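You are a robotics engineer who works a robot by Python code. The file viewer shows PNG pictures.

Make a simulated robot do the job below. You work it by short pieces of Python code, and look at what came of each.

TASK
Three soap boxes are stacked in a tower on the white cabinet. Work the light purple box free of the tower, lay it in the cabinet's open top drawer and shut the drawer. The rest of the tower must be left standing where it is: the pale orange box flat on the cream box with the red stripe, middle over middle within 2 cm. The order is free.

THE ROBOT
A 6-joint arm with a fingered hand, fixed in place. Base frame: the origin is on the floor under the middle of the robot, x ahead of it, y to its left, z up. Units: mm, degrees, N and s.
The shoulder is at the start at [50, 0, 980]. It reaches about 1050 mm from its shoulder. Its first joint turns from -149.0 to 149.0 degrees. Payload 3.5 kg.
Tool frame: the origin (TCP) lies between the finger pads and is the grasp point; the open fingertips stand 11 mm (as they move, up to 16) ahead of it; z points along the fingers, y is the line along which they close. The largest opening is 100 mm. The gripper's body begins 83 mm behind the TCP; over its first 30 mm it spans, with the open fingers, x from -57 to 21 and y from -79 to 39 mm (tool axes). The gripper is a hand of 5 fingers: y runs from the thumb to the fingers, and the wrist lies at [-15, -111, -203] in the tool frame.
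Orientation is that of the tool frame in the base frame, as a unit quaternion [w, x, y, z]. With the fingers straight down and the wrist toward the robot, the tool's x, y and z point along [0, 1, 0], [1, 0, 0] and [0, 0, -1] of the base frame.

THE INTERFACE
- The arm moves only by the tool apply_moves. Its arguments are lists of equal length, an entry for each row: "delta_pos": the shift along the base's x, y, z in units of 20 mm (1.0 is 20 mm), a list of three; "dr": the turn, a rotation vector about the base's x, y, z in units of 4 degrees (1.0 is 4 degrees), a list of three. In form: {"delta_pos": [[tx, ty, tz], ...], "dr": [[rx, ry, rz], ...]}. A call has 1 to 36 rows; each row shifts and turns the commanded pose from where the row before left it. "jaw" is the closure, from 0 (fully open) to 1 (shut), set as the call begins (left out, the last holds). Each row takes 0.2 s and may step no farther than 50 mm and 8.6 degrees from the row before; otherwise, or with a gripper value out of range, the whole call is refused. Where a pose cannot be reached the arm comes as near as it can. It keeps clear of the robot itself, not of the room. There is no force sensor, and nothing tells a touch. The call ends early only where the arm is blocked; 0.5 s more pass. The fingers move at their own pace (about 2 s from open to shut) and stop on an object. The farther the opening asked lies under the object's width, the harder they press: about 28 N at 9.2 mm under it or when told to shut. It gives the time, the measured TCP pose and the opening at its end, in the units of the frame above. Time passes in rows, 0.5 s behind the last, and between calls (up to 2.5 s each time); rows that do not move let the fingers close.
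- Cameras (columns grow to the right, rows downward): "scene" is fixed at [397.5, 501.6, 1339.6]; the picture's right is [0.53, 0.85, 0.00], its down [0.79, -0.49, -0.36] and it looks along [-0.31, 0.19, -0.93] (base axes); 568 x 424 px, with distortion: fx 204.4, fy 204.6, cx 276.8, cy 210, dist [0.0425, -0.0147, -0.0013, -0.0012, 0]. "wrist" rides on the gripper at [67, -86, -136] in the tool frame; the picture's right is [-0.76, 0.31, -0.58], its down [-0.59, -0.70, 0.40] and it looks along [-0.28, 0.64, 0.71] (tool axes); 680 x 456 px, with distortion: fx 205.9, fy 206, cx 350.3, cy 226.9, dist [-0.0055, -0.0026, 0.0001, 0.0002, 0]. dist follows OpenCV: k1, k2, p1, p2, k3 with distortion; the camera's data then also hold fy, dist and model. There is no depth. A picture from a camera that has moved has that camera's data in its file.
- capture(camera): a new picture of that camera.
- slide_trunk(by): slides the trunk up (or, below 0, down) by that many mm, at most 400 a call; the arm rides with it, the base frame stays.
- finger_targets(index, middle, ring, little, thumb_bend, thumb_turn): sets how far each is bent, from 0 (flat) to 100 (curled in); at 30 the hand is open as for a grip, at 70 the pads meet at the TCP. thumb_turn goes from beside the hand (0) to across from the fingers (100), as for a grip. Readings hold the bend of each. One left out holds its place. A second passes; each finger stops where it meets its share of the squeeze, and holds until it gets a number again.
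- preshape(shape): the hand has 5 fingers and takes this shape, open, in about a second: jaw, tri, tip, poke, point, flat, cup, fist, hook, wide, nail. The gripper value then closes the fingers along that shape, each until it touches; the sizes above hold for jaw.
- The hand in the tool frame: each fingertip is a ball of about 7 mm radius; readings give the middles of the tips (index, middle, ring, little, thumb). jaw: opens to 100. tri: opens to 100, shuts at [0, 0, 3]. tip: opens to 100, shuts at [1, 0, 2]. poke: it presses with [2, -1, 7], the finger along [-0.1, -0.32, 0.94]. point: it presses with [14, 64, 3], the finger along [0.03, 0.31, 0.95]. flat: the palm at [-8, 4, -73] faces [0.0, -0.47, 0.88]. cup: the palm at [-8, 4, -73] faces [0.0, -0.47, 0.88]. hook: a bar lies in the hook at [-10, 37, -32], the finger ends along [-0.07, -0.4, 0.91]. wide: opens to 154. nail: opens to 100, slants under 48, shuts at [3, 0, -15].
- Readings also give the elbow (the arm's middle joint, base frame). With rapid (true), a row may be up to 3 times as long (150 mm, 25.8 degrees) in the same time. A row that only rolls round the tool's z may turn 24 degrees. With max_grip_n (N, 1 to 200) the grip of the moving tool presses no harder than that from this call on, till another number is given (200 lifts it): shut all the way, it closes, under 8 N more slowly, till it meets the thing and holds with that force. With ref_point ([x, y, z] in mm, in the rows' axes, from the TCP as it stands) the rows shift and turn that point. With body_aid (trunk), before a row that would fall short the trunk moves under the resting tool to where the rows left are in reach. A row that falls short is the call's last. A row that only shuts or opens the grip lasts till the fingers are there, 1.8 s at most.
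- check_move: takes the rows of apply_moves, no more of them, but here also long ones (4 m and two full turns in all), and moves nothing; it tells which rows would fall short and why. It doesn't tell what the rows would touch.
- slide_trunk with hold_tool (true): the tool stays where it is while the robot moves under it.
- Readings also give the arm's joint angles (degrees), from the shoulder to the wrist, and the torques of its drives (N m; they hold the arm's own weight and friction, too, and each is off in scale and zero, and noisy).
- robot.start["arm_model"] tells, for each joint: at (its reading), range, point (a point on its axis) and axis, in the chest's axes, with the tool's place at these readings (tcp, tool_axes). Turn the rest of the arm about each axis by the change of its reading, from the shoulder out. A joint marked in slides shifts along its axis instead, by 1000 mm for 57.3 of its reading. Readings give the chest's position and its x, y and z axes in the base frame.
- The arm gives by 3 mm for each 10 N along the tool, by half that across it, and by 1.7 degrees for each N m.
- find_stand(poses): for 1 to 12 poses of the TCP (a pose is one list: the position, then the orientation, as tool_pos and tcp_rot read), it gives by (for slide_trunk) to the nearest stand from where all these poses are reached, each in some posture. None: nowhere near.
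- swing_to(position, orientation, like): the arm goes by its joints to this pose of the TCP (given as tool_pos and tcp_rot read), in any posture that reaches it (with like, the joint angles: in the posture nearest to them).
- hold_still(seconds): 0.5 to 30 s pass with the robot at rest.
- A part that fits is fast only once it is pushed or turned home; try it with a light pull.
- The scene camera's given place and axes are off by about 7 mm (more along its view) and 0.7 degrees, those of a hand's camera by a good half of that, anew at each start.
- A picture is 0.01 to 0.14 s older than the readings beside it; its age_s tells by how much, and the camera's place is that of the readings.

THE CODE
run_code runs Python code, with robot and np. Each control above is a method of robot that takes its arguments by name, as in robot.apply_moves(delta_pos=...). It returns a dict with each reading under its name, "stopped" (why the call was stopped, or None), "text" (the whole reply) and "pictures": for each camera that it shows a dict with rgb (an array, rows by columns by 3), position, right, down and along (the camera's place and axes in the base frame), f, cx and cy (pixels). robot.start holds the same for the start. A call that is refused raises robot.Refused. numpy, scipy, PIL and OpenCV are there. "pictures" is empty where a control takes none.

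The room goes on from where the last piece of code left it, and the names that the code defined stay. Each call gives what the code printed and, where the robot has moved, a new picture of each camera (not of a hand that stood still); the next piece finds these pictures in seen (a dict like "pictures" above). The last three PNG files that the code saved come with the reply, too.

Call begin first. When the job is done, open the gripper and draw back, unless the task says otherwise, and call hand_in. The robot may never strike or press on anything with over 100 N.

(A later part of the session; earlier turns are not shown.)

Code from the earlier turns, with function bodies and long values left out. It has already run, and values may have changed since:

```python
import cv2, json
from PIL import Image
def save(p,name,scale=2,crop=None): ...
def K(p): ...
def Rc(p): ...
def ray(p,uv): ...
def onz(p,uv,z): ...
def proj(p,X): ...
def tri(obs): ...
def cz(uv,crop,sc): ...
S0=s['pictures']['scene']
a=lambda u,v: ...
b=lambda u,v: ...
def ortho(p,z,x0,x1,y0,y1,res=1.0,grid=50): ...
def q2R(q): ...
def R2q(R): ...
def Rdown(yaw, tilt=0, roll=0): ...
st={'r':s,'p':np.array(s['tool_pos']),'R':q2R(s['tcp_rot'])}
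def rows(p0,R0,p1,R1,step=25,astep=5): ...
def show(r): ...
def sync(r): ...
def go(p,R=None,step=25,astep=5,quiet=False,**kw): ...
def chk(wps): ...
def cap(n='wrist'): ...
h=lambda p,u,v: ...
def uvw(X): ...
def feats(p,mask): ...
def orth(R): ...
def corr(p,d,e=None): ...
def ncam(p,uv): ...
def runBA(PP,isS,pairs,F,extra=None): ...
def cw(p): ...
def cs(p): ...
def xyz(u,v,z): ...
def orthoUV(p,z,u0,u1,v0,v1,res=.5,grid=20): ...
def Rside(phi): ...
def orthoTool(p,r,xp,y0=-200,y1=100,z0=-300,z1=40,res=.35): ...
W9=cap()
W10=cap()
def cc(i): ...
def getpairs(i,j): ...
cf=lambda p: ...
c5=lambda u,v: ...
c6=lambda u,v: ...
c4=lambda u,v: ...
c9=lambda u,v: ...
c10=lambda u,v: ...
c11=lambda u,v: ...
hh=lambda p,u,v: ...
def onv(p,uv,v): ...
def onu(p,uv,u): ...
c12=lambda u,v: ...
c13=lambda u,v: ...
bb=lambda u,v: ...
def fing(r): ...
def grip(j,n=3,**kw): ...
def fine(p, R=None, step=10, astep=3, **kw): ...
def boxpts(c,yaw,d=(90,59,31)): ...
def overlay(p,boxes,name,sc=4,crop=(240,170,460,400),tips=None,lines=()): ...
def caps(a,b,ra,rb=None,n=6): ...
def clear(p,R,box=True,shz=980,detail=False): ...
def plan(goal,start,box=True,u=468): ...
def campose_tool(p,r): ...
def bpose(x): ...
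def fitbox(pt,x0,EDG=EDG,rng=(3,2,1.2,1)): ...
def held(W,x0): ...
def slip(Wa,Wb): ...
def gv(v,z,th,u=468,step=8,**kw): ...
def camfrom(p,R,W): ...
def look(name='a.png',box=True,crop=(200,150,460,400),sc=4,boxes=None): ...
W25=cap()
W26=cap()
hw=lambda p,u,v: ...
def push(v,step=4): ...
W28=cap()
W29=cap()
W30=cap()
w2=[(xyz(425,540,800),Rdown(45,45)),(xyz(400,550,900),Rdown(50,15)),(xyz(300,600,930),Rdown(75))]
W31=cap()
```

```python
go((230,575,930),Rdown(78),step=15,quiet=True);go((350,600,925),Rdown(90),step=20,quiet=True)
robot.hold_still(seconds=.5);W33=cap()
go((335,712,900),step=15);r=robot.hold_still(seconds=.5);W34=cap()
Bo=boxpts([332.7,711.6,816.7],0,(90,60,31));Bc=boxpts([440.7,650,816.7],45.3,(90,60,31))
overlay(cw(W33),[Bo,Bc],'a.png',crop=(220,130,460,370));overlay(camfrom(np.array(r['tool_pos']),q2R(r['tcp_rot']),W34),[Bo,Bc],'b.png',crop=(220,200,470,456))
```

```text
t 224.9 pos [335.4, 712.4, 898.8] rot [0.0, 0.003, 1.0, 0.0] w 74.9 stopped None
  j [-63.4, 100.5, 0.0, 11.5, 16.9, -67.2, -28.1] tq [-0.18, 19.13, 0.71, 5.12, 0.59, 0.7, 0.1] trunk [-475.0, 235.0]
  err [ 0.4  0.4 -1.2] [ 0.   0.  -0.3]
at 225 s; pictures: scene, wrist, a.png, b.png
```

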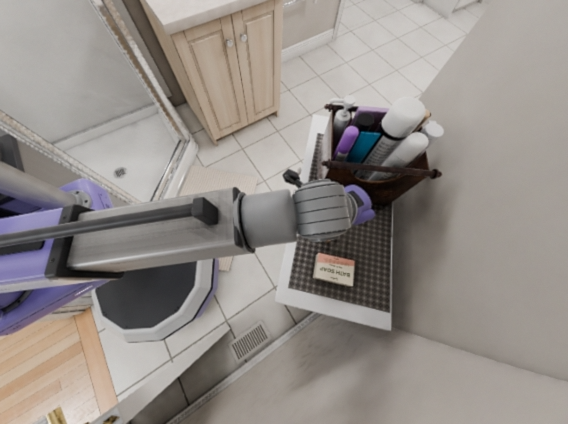

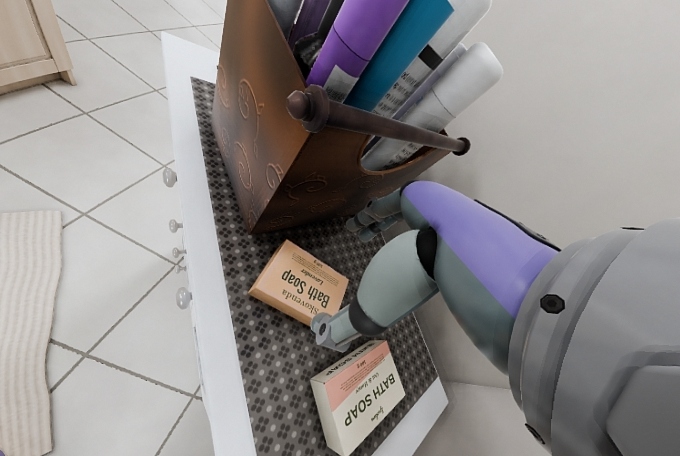

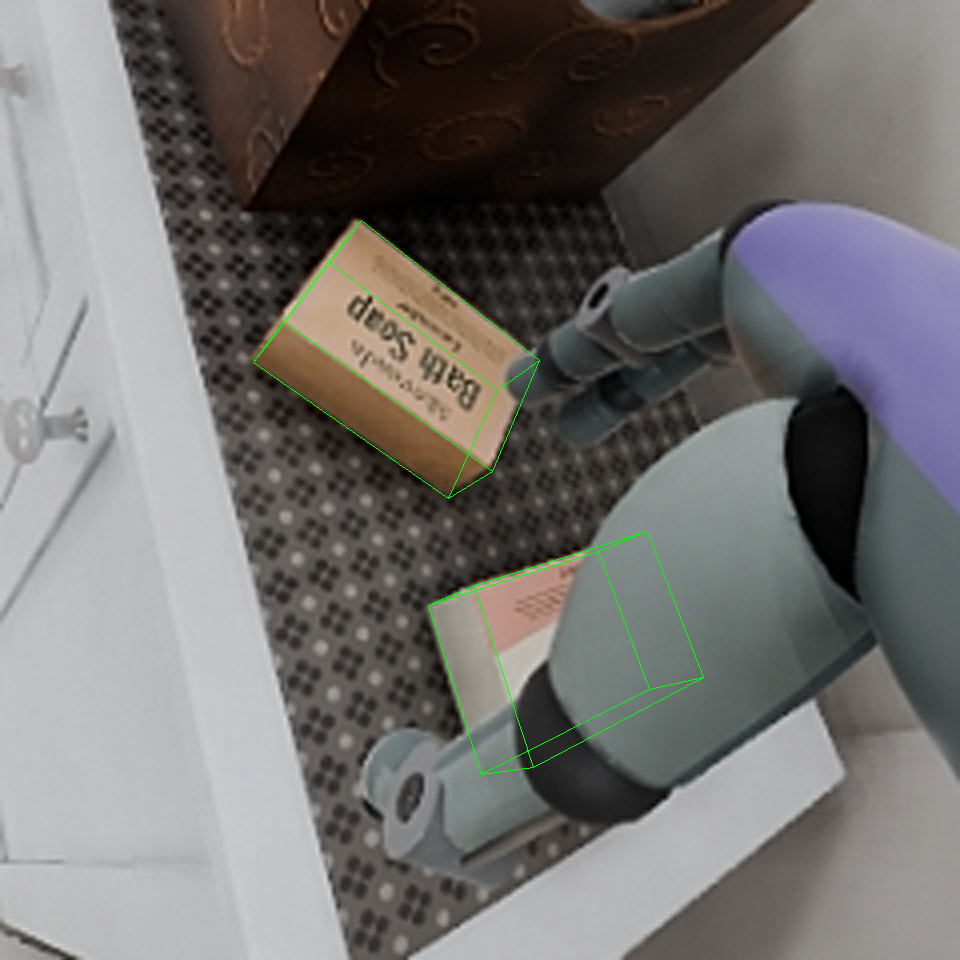

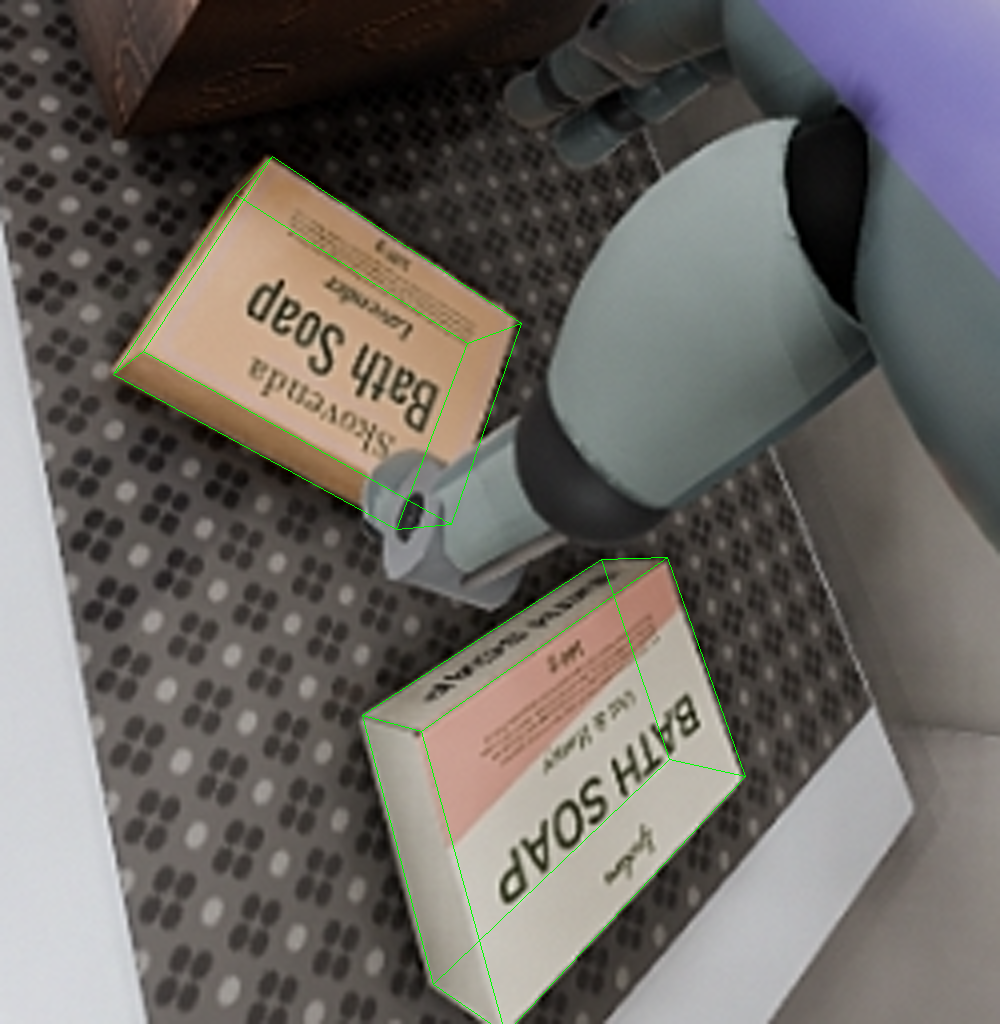

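```python
go((333.5,714,850),step=12,quiet=True);r=go((333.5,714,824),step=6)
r=grip(1.0,n=5,max_grip_n=12);rG3=r
go((333.5,714,885),step=8,quiet=True)
W=cap();xo,pt=held(W,np.array([1,-3,7.,0,0,0]))
zt=rG3['tool_pos'][2]+31
go((441.7,653,885),step=15,quiet=True)
r=go((441.7,653,863),step=6);r=robot.hold_still(seconds=.5);W=cap();xo,pt=held(W,xo)
R=q2R(r['tcp_rot']);p=np.array(r['tool_pos']);print('box at',p+R@xo[:3],'grip z',rG3['tool_pos'])
overlay(camfrom(p,R,W),[boxpts(p+R@xo[:3],R@bpose(xo)[0],(90,60,31)),Bc],'a.png')
```

```text
t 228.2 pos [331.9, 714.8, 823.4] rot [0.0, 0.003, 1.0, 0.001] w 74.9 stopped None
  j [-63.7, 94.0, 0.0, 11.0, 17.7, -60.9, -29.9] tq [0.39, 18.3, 0.56, 2.0, 0.56, 0.72, 0.02] trunk [-475.0, 235.0]
  err [-1.6  0.8 -0.6] [ 0.1 -0.  -0.3]
w 53.9 tri bend [49.0, 49.0, 99.0, 100.0, 48.0, 100.0] tips [[8.6, 32.7, 5.1], [-9.0, 33.3, 4.3], [-22.9, -19.1, -50.0], [-32.1, -17.8, -59.2], [-0.1, -38.4, 2.3]]
held [ 1.2 -1.8  6.8  0.3  0.8 -1.6] rms 0.19 100
t 236.4 pos [440.5, 653.2, 862.5] rot [0.0, 0.003, 1.0, 0.001] w 53.9 stopped None
  j [-53.1, 97.3, 0.0, 11.5, 23.0, -67.6, -39.7] tq [0.3, 19.28, 0.56, 3.23, 0.7, 0.6, 0.11] trunk [-475.0, 235.0]
  err [-1.2  0.2 -0.5] [ 0.1 -0.  -0.3]
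held [ 0.9 -1.3  6.9  0.5  0.9 -2.1] rms 0.13 97
box at [439.5 652.  855.6] grip z [331.8, 714.8, 823.6]
at 237 s; pictures: scene, wrist, a.png
```

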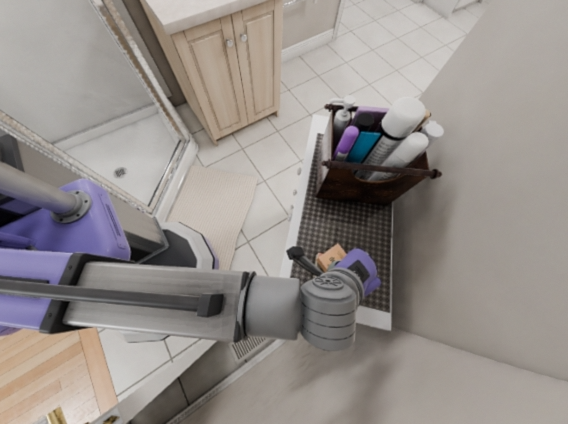

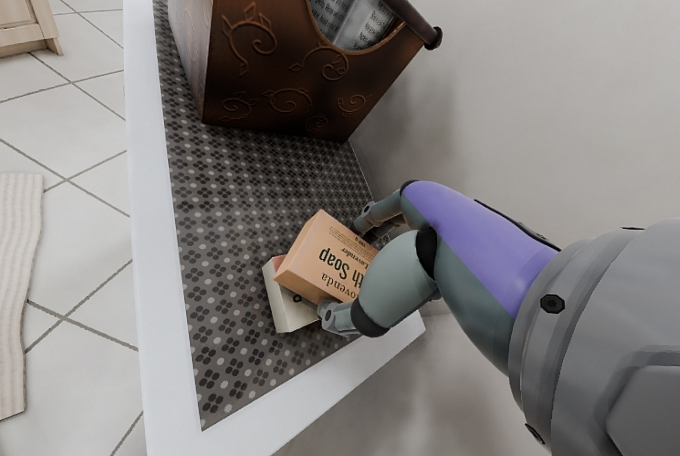

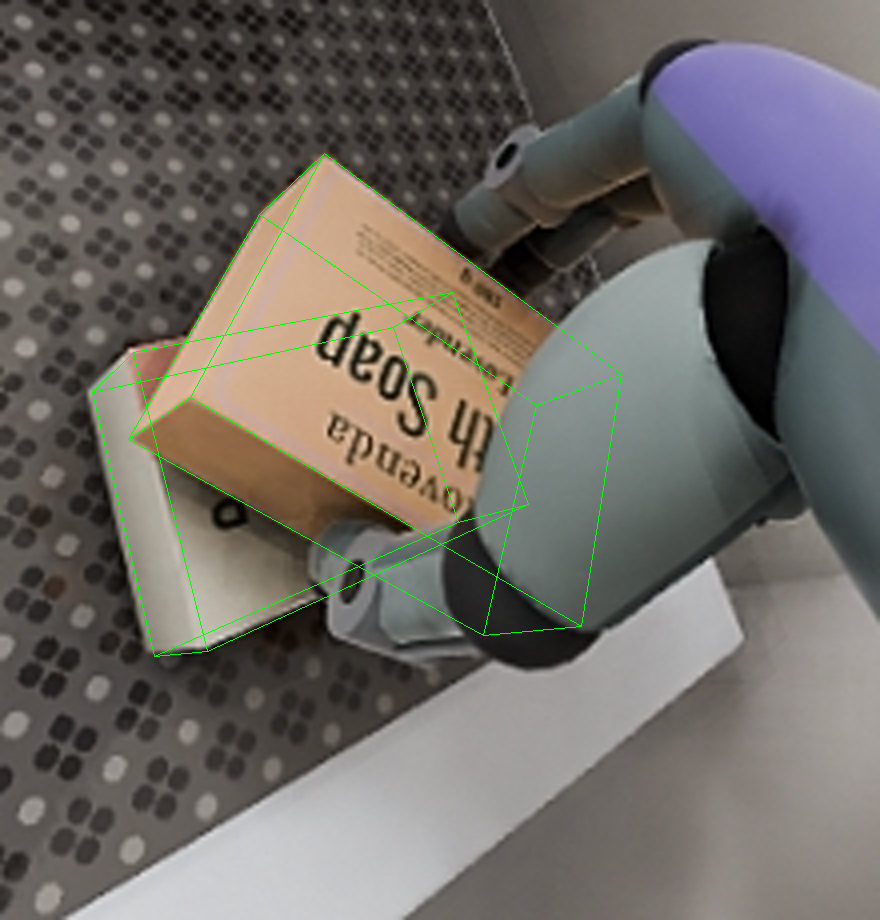

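```python
r=go(st['p']+[.8,-1.5,-8.5],step=2)
grip(.36);grip(.15)
go(st['p']+[0,0,85],step=10,quiet=True)
go((470,600,945),Rdown(80),step=15,quiet=True);r=robot.hold_still(seconds=.5);W35=cap();r35=r
go((400,560,950),Rdown(65),step=15,quiet=True);r=robot.hold_still(seconds=.5);W36=cap();r36=r
Bo=boxpts([440.7,650.3,847.7],1.5,(90,60,31))
overlay(cw(W35),[Bo,Bc],'a.png',crop=(190,170,390,370),sc=5);overlay(cw(W36),[Bo,Bc],'b.png',crop=(220,140,400,300),sc=6)
```

```text
t 238.1 pos [442.3, 652.1, 853.7] rot [-0.001, 0.003, 1.0, 0.001] w 53.9 stopped None
  j [-52.9, 96.7, 0.0, 11.4, 23.2, -67.2, -40.1] tq [1.14, 16.73, 0.51, 2.79, 0.38, 0.34, -0.02] trunk [-475.0, 235.0]
  err [-0.2  0.6 -0.8] [ 0.1  0.1 -0.3]
w 64.2 tri bend [44.0, 45.0, 94.0, 96.0, 44.0, 99.0] tips [[8.3, 38.4, 4.3], [-9.3, 39.0, 4.0], [-23.9, -16.9, -41.2], [-33.0, -17.3, -49.6], [0.1, -40.6, 3.6]]
w 87.0 tri bend [36.0, 36.0, 94.0, 96.0, 34.0, 98.0] tips [[9.2, 49.1, 1.7], [-8.9, 49.8, 3.8], [-23.9, -16.9, -41.2], [-33.1, -16.4, -49.4], [0.0, -50.9, 2.7]]
at 247 s; pictures: scene, wrist, a.png, b.png
```

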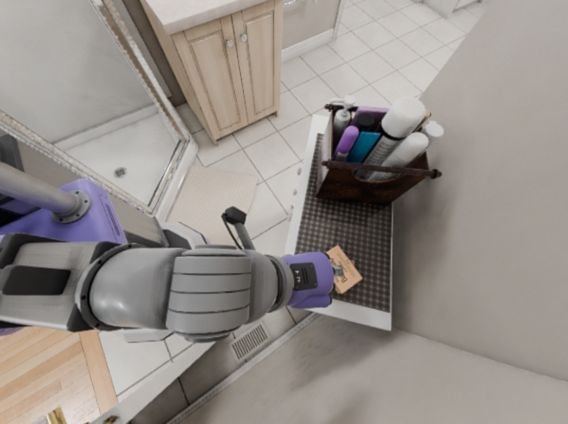

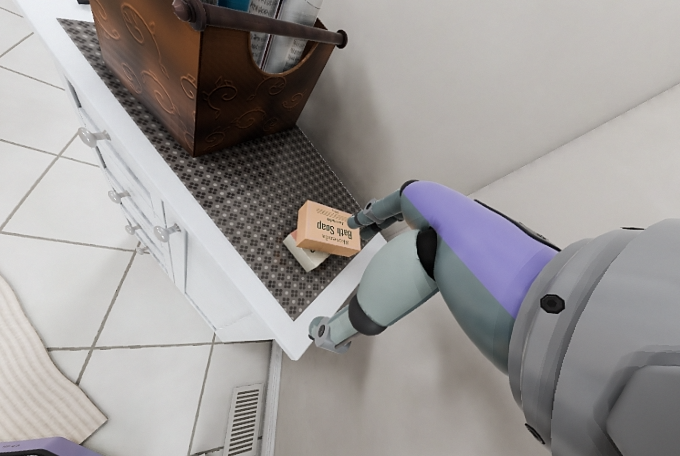

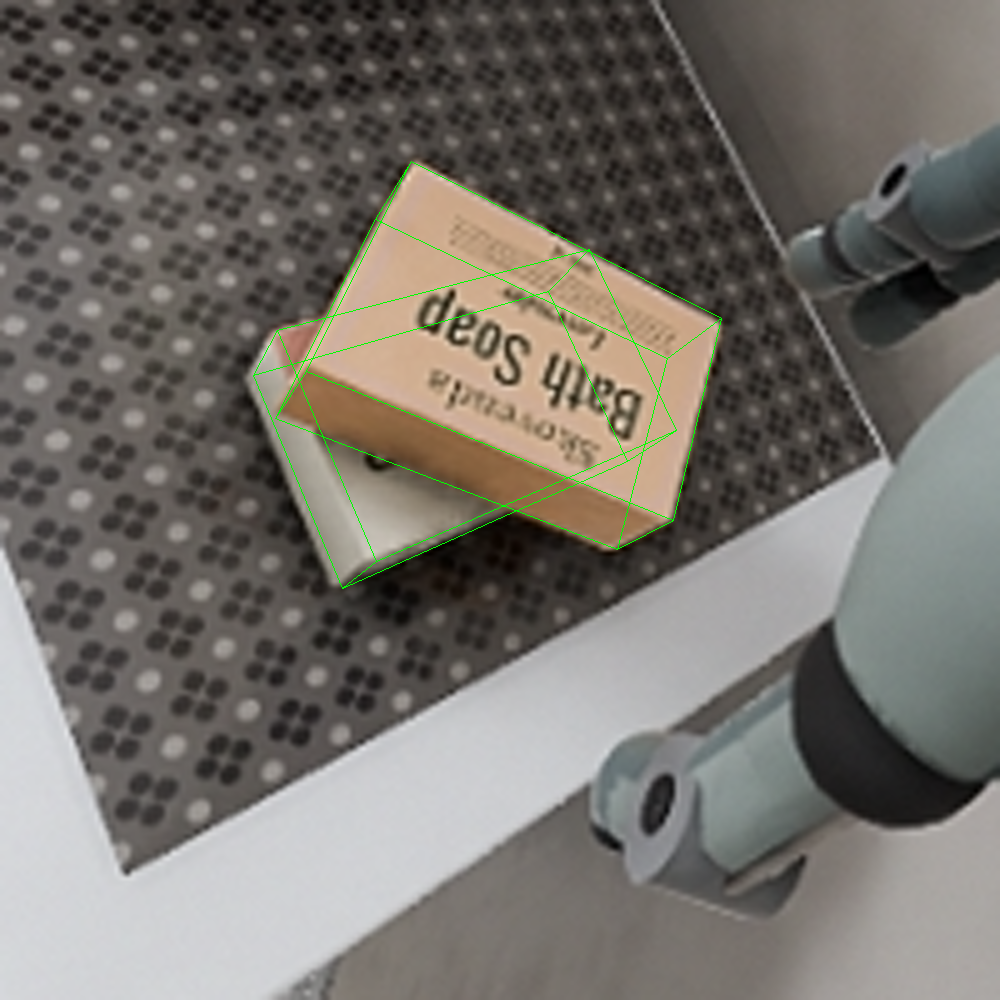

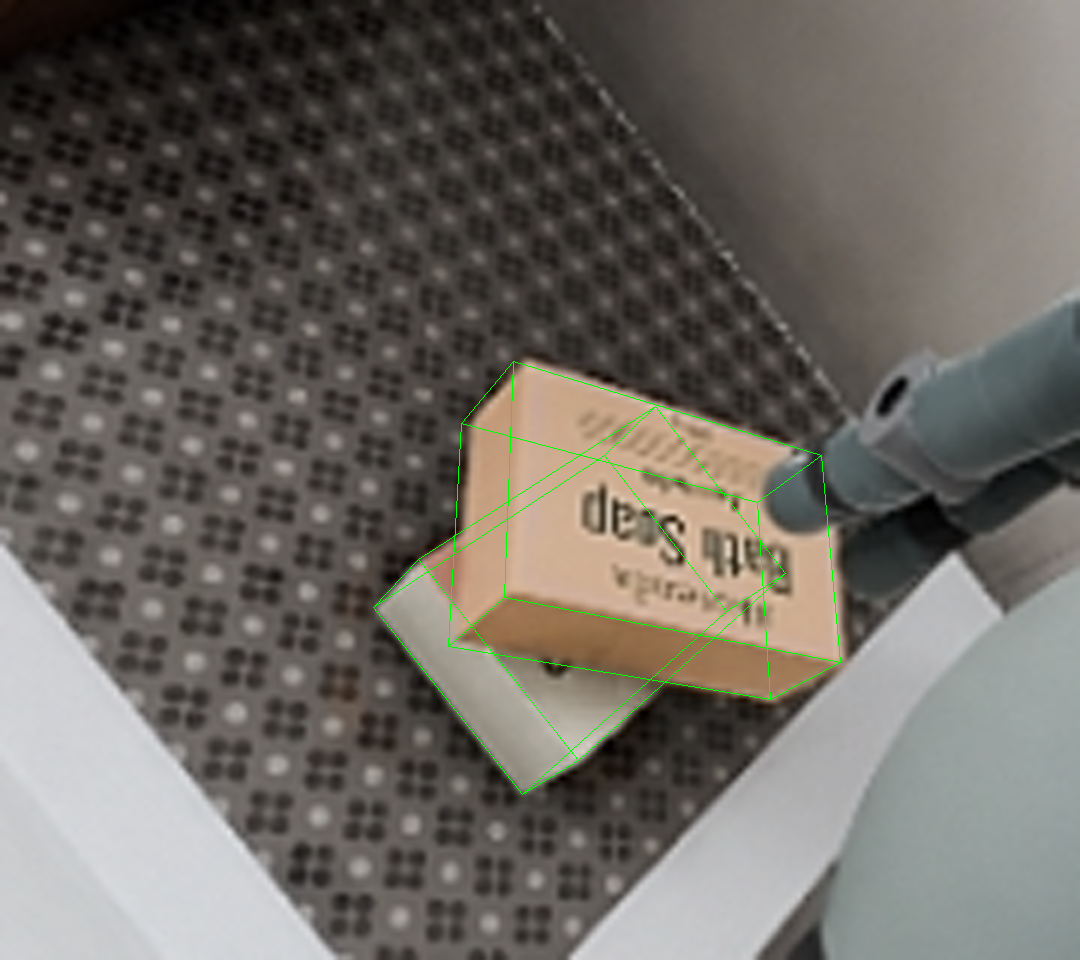

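```python
chk([((300,520,1010),Rdown(65))])
go((300,520,1010),Rdown(65),step=15,jaw=0,max_grip_n=200);robot.preshape(shape='jaw');r=robot.hold_still(seconds=3);fing(r)
Sf=cap('scene');Wf=cap()
f=lambda p:cv2.resize(p['rgb'][70:350,230:460],None,fx=3,fy=3,interpolation=cv2.INTER_CUBIC)
Image.fromarray(np.hstack([f(S0),f(Sf)])).save('a.png');save(Wf,'b.png',3,(40,30,440,400))
```

```text
every row is in reach
fingertips at the last pose, as now bent (base frame): [[312.0, 569.0, 1007.0], [329.0, 562.0, 1005.0], [314.0, 495.0, 1050.0], [323.0, 492.0, 1058.0], [278.0, 474.0, 1006.0]]
t 249.4 pos [299.3, 520.8, 1008.6] rot [0.0, 0.218, 0.976, 0.003] w 100.1 stopped None
  j [-62.3, 116.6, 0.0, 2.2, 1.7, -79.4, -2.3] tq [0.38, 13.22, 0.72, 12.27, 0.28, 0.68, 0.1] trunk [-475.0, 235.0]
  err [-0.7  0.8 -1.4] [ 0.3 -0.1 -0.2]
w 100.1 jaw bend [30.0, 30.0, 29.0, 30.0, 27.0, 97.0] tips [[6.0, 55.7, 0.5], [-11.2, 57.1, 3.8], [-27.8, 57.8, 0.1], [-43.5, 51.8, -20.7], [-0.1, -57.9, 3.2]]
at 253 s; pictures: scene, wrist, a.png, b.png
```

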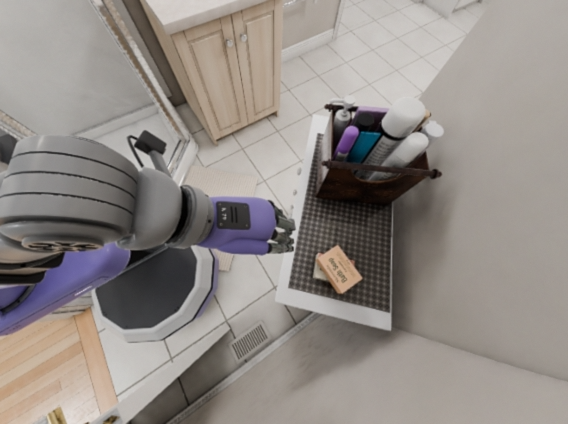

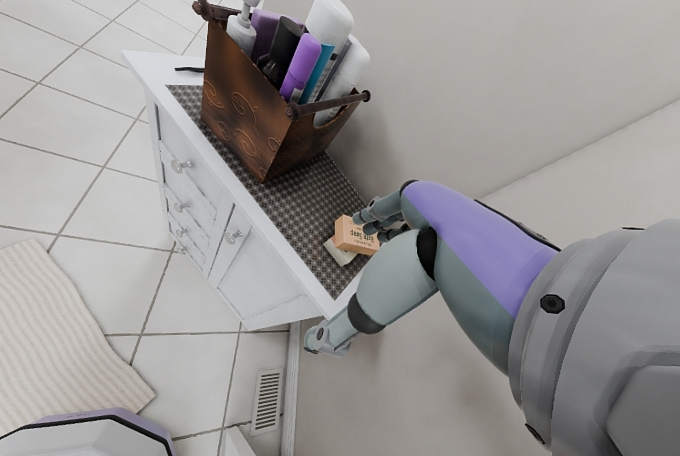

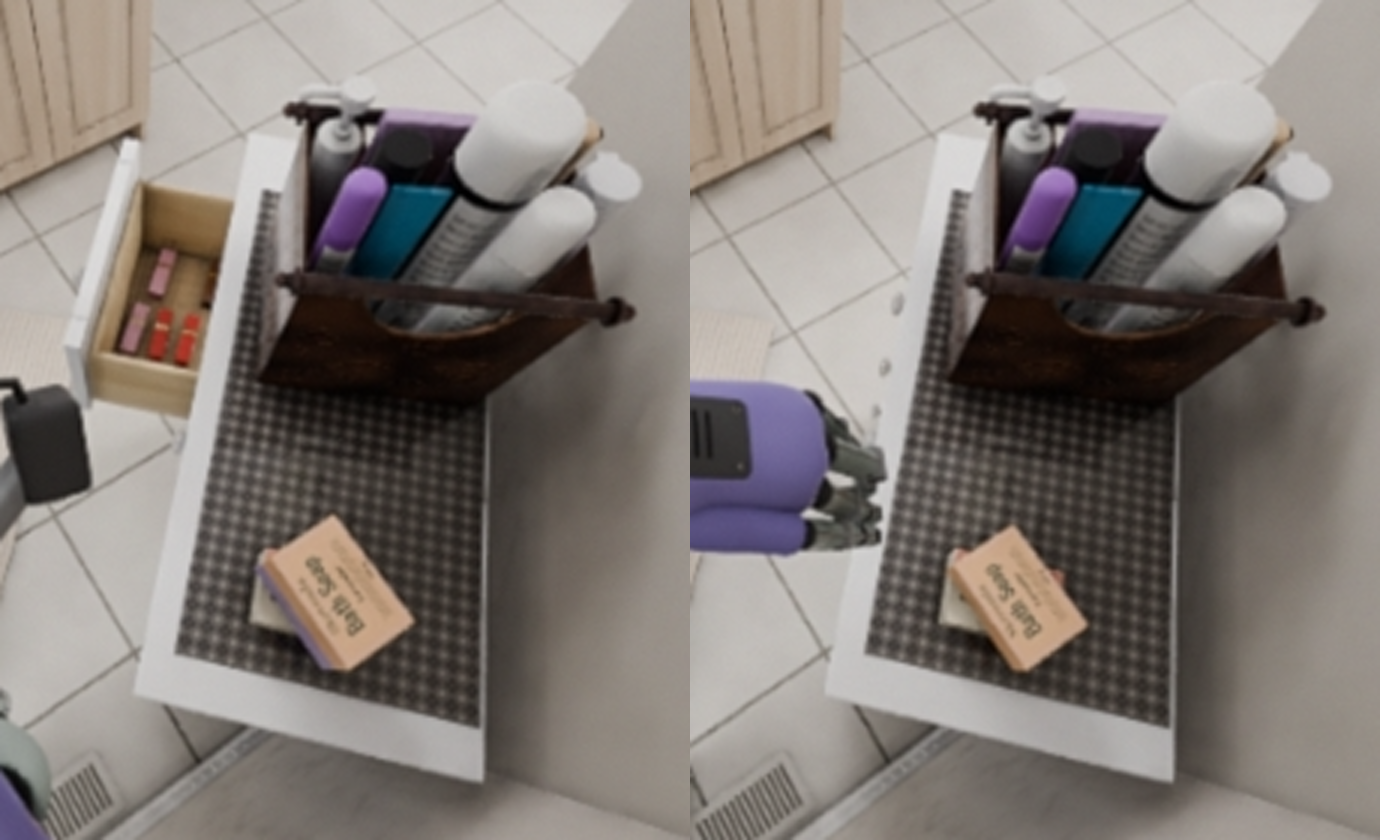

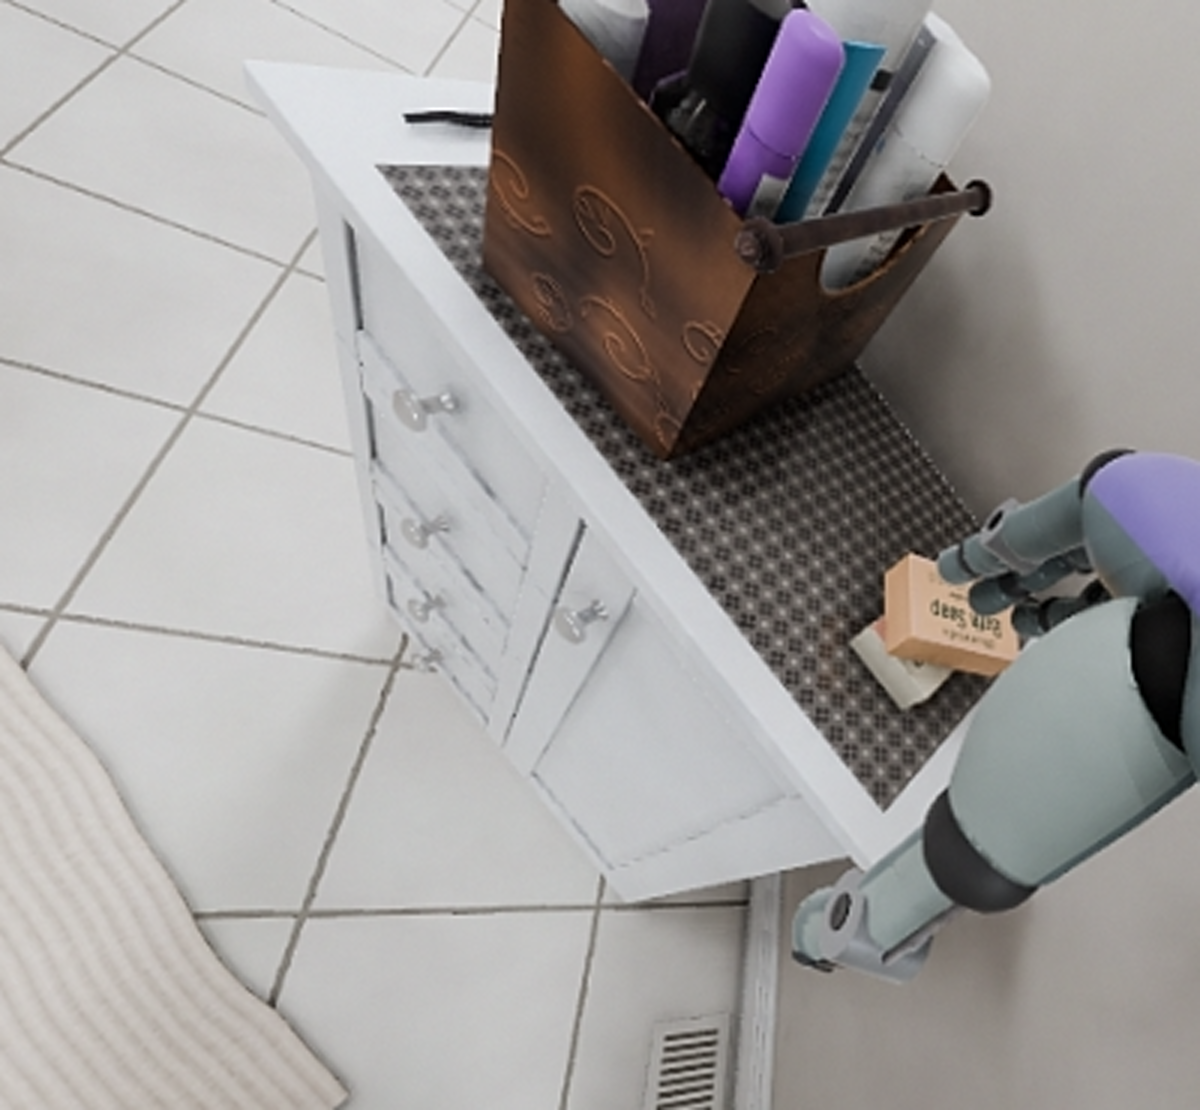

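Request:
hand_in()

```text
Handed in.
```

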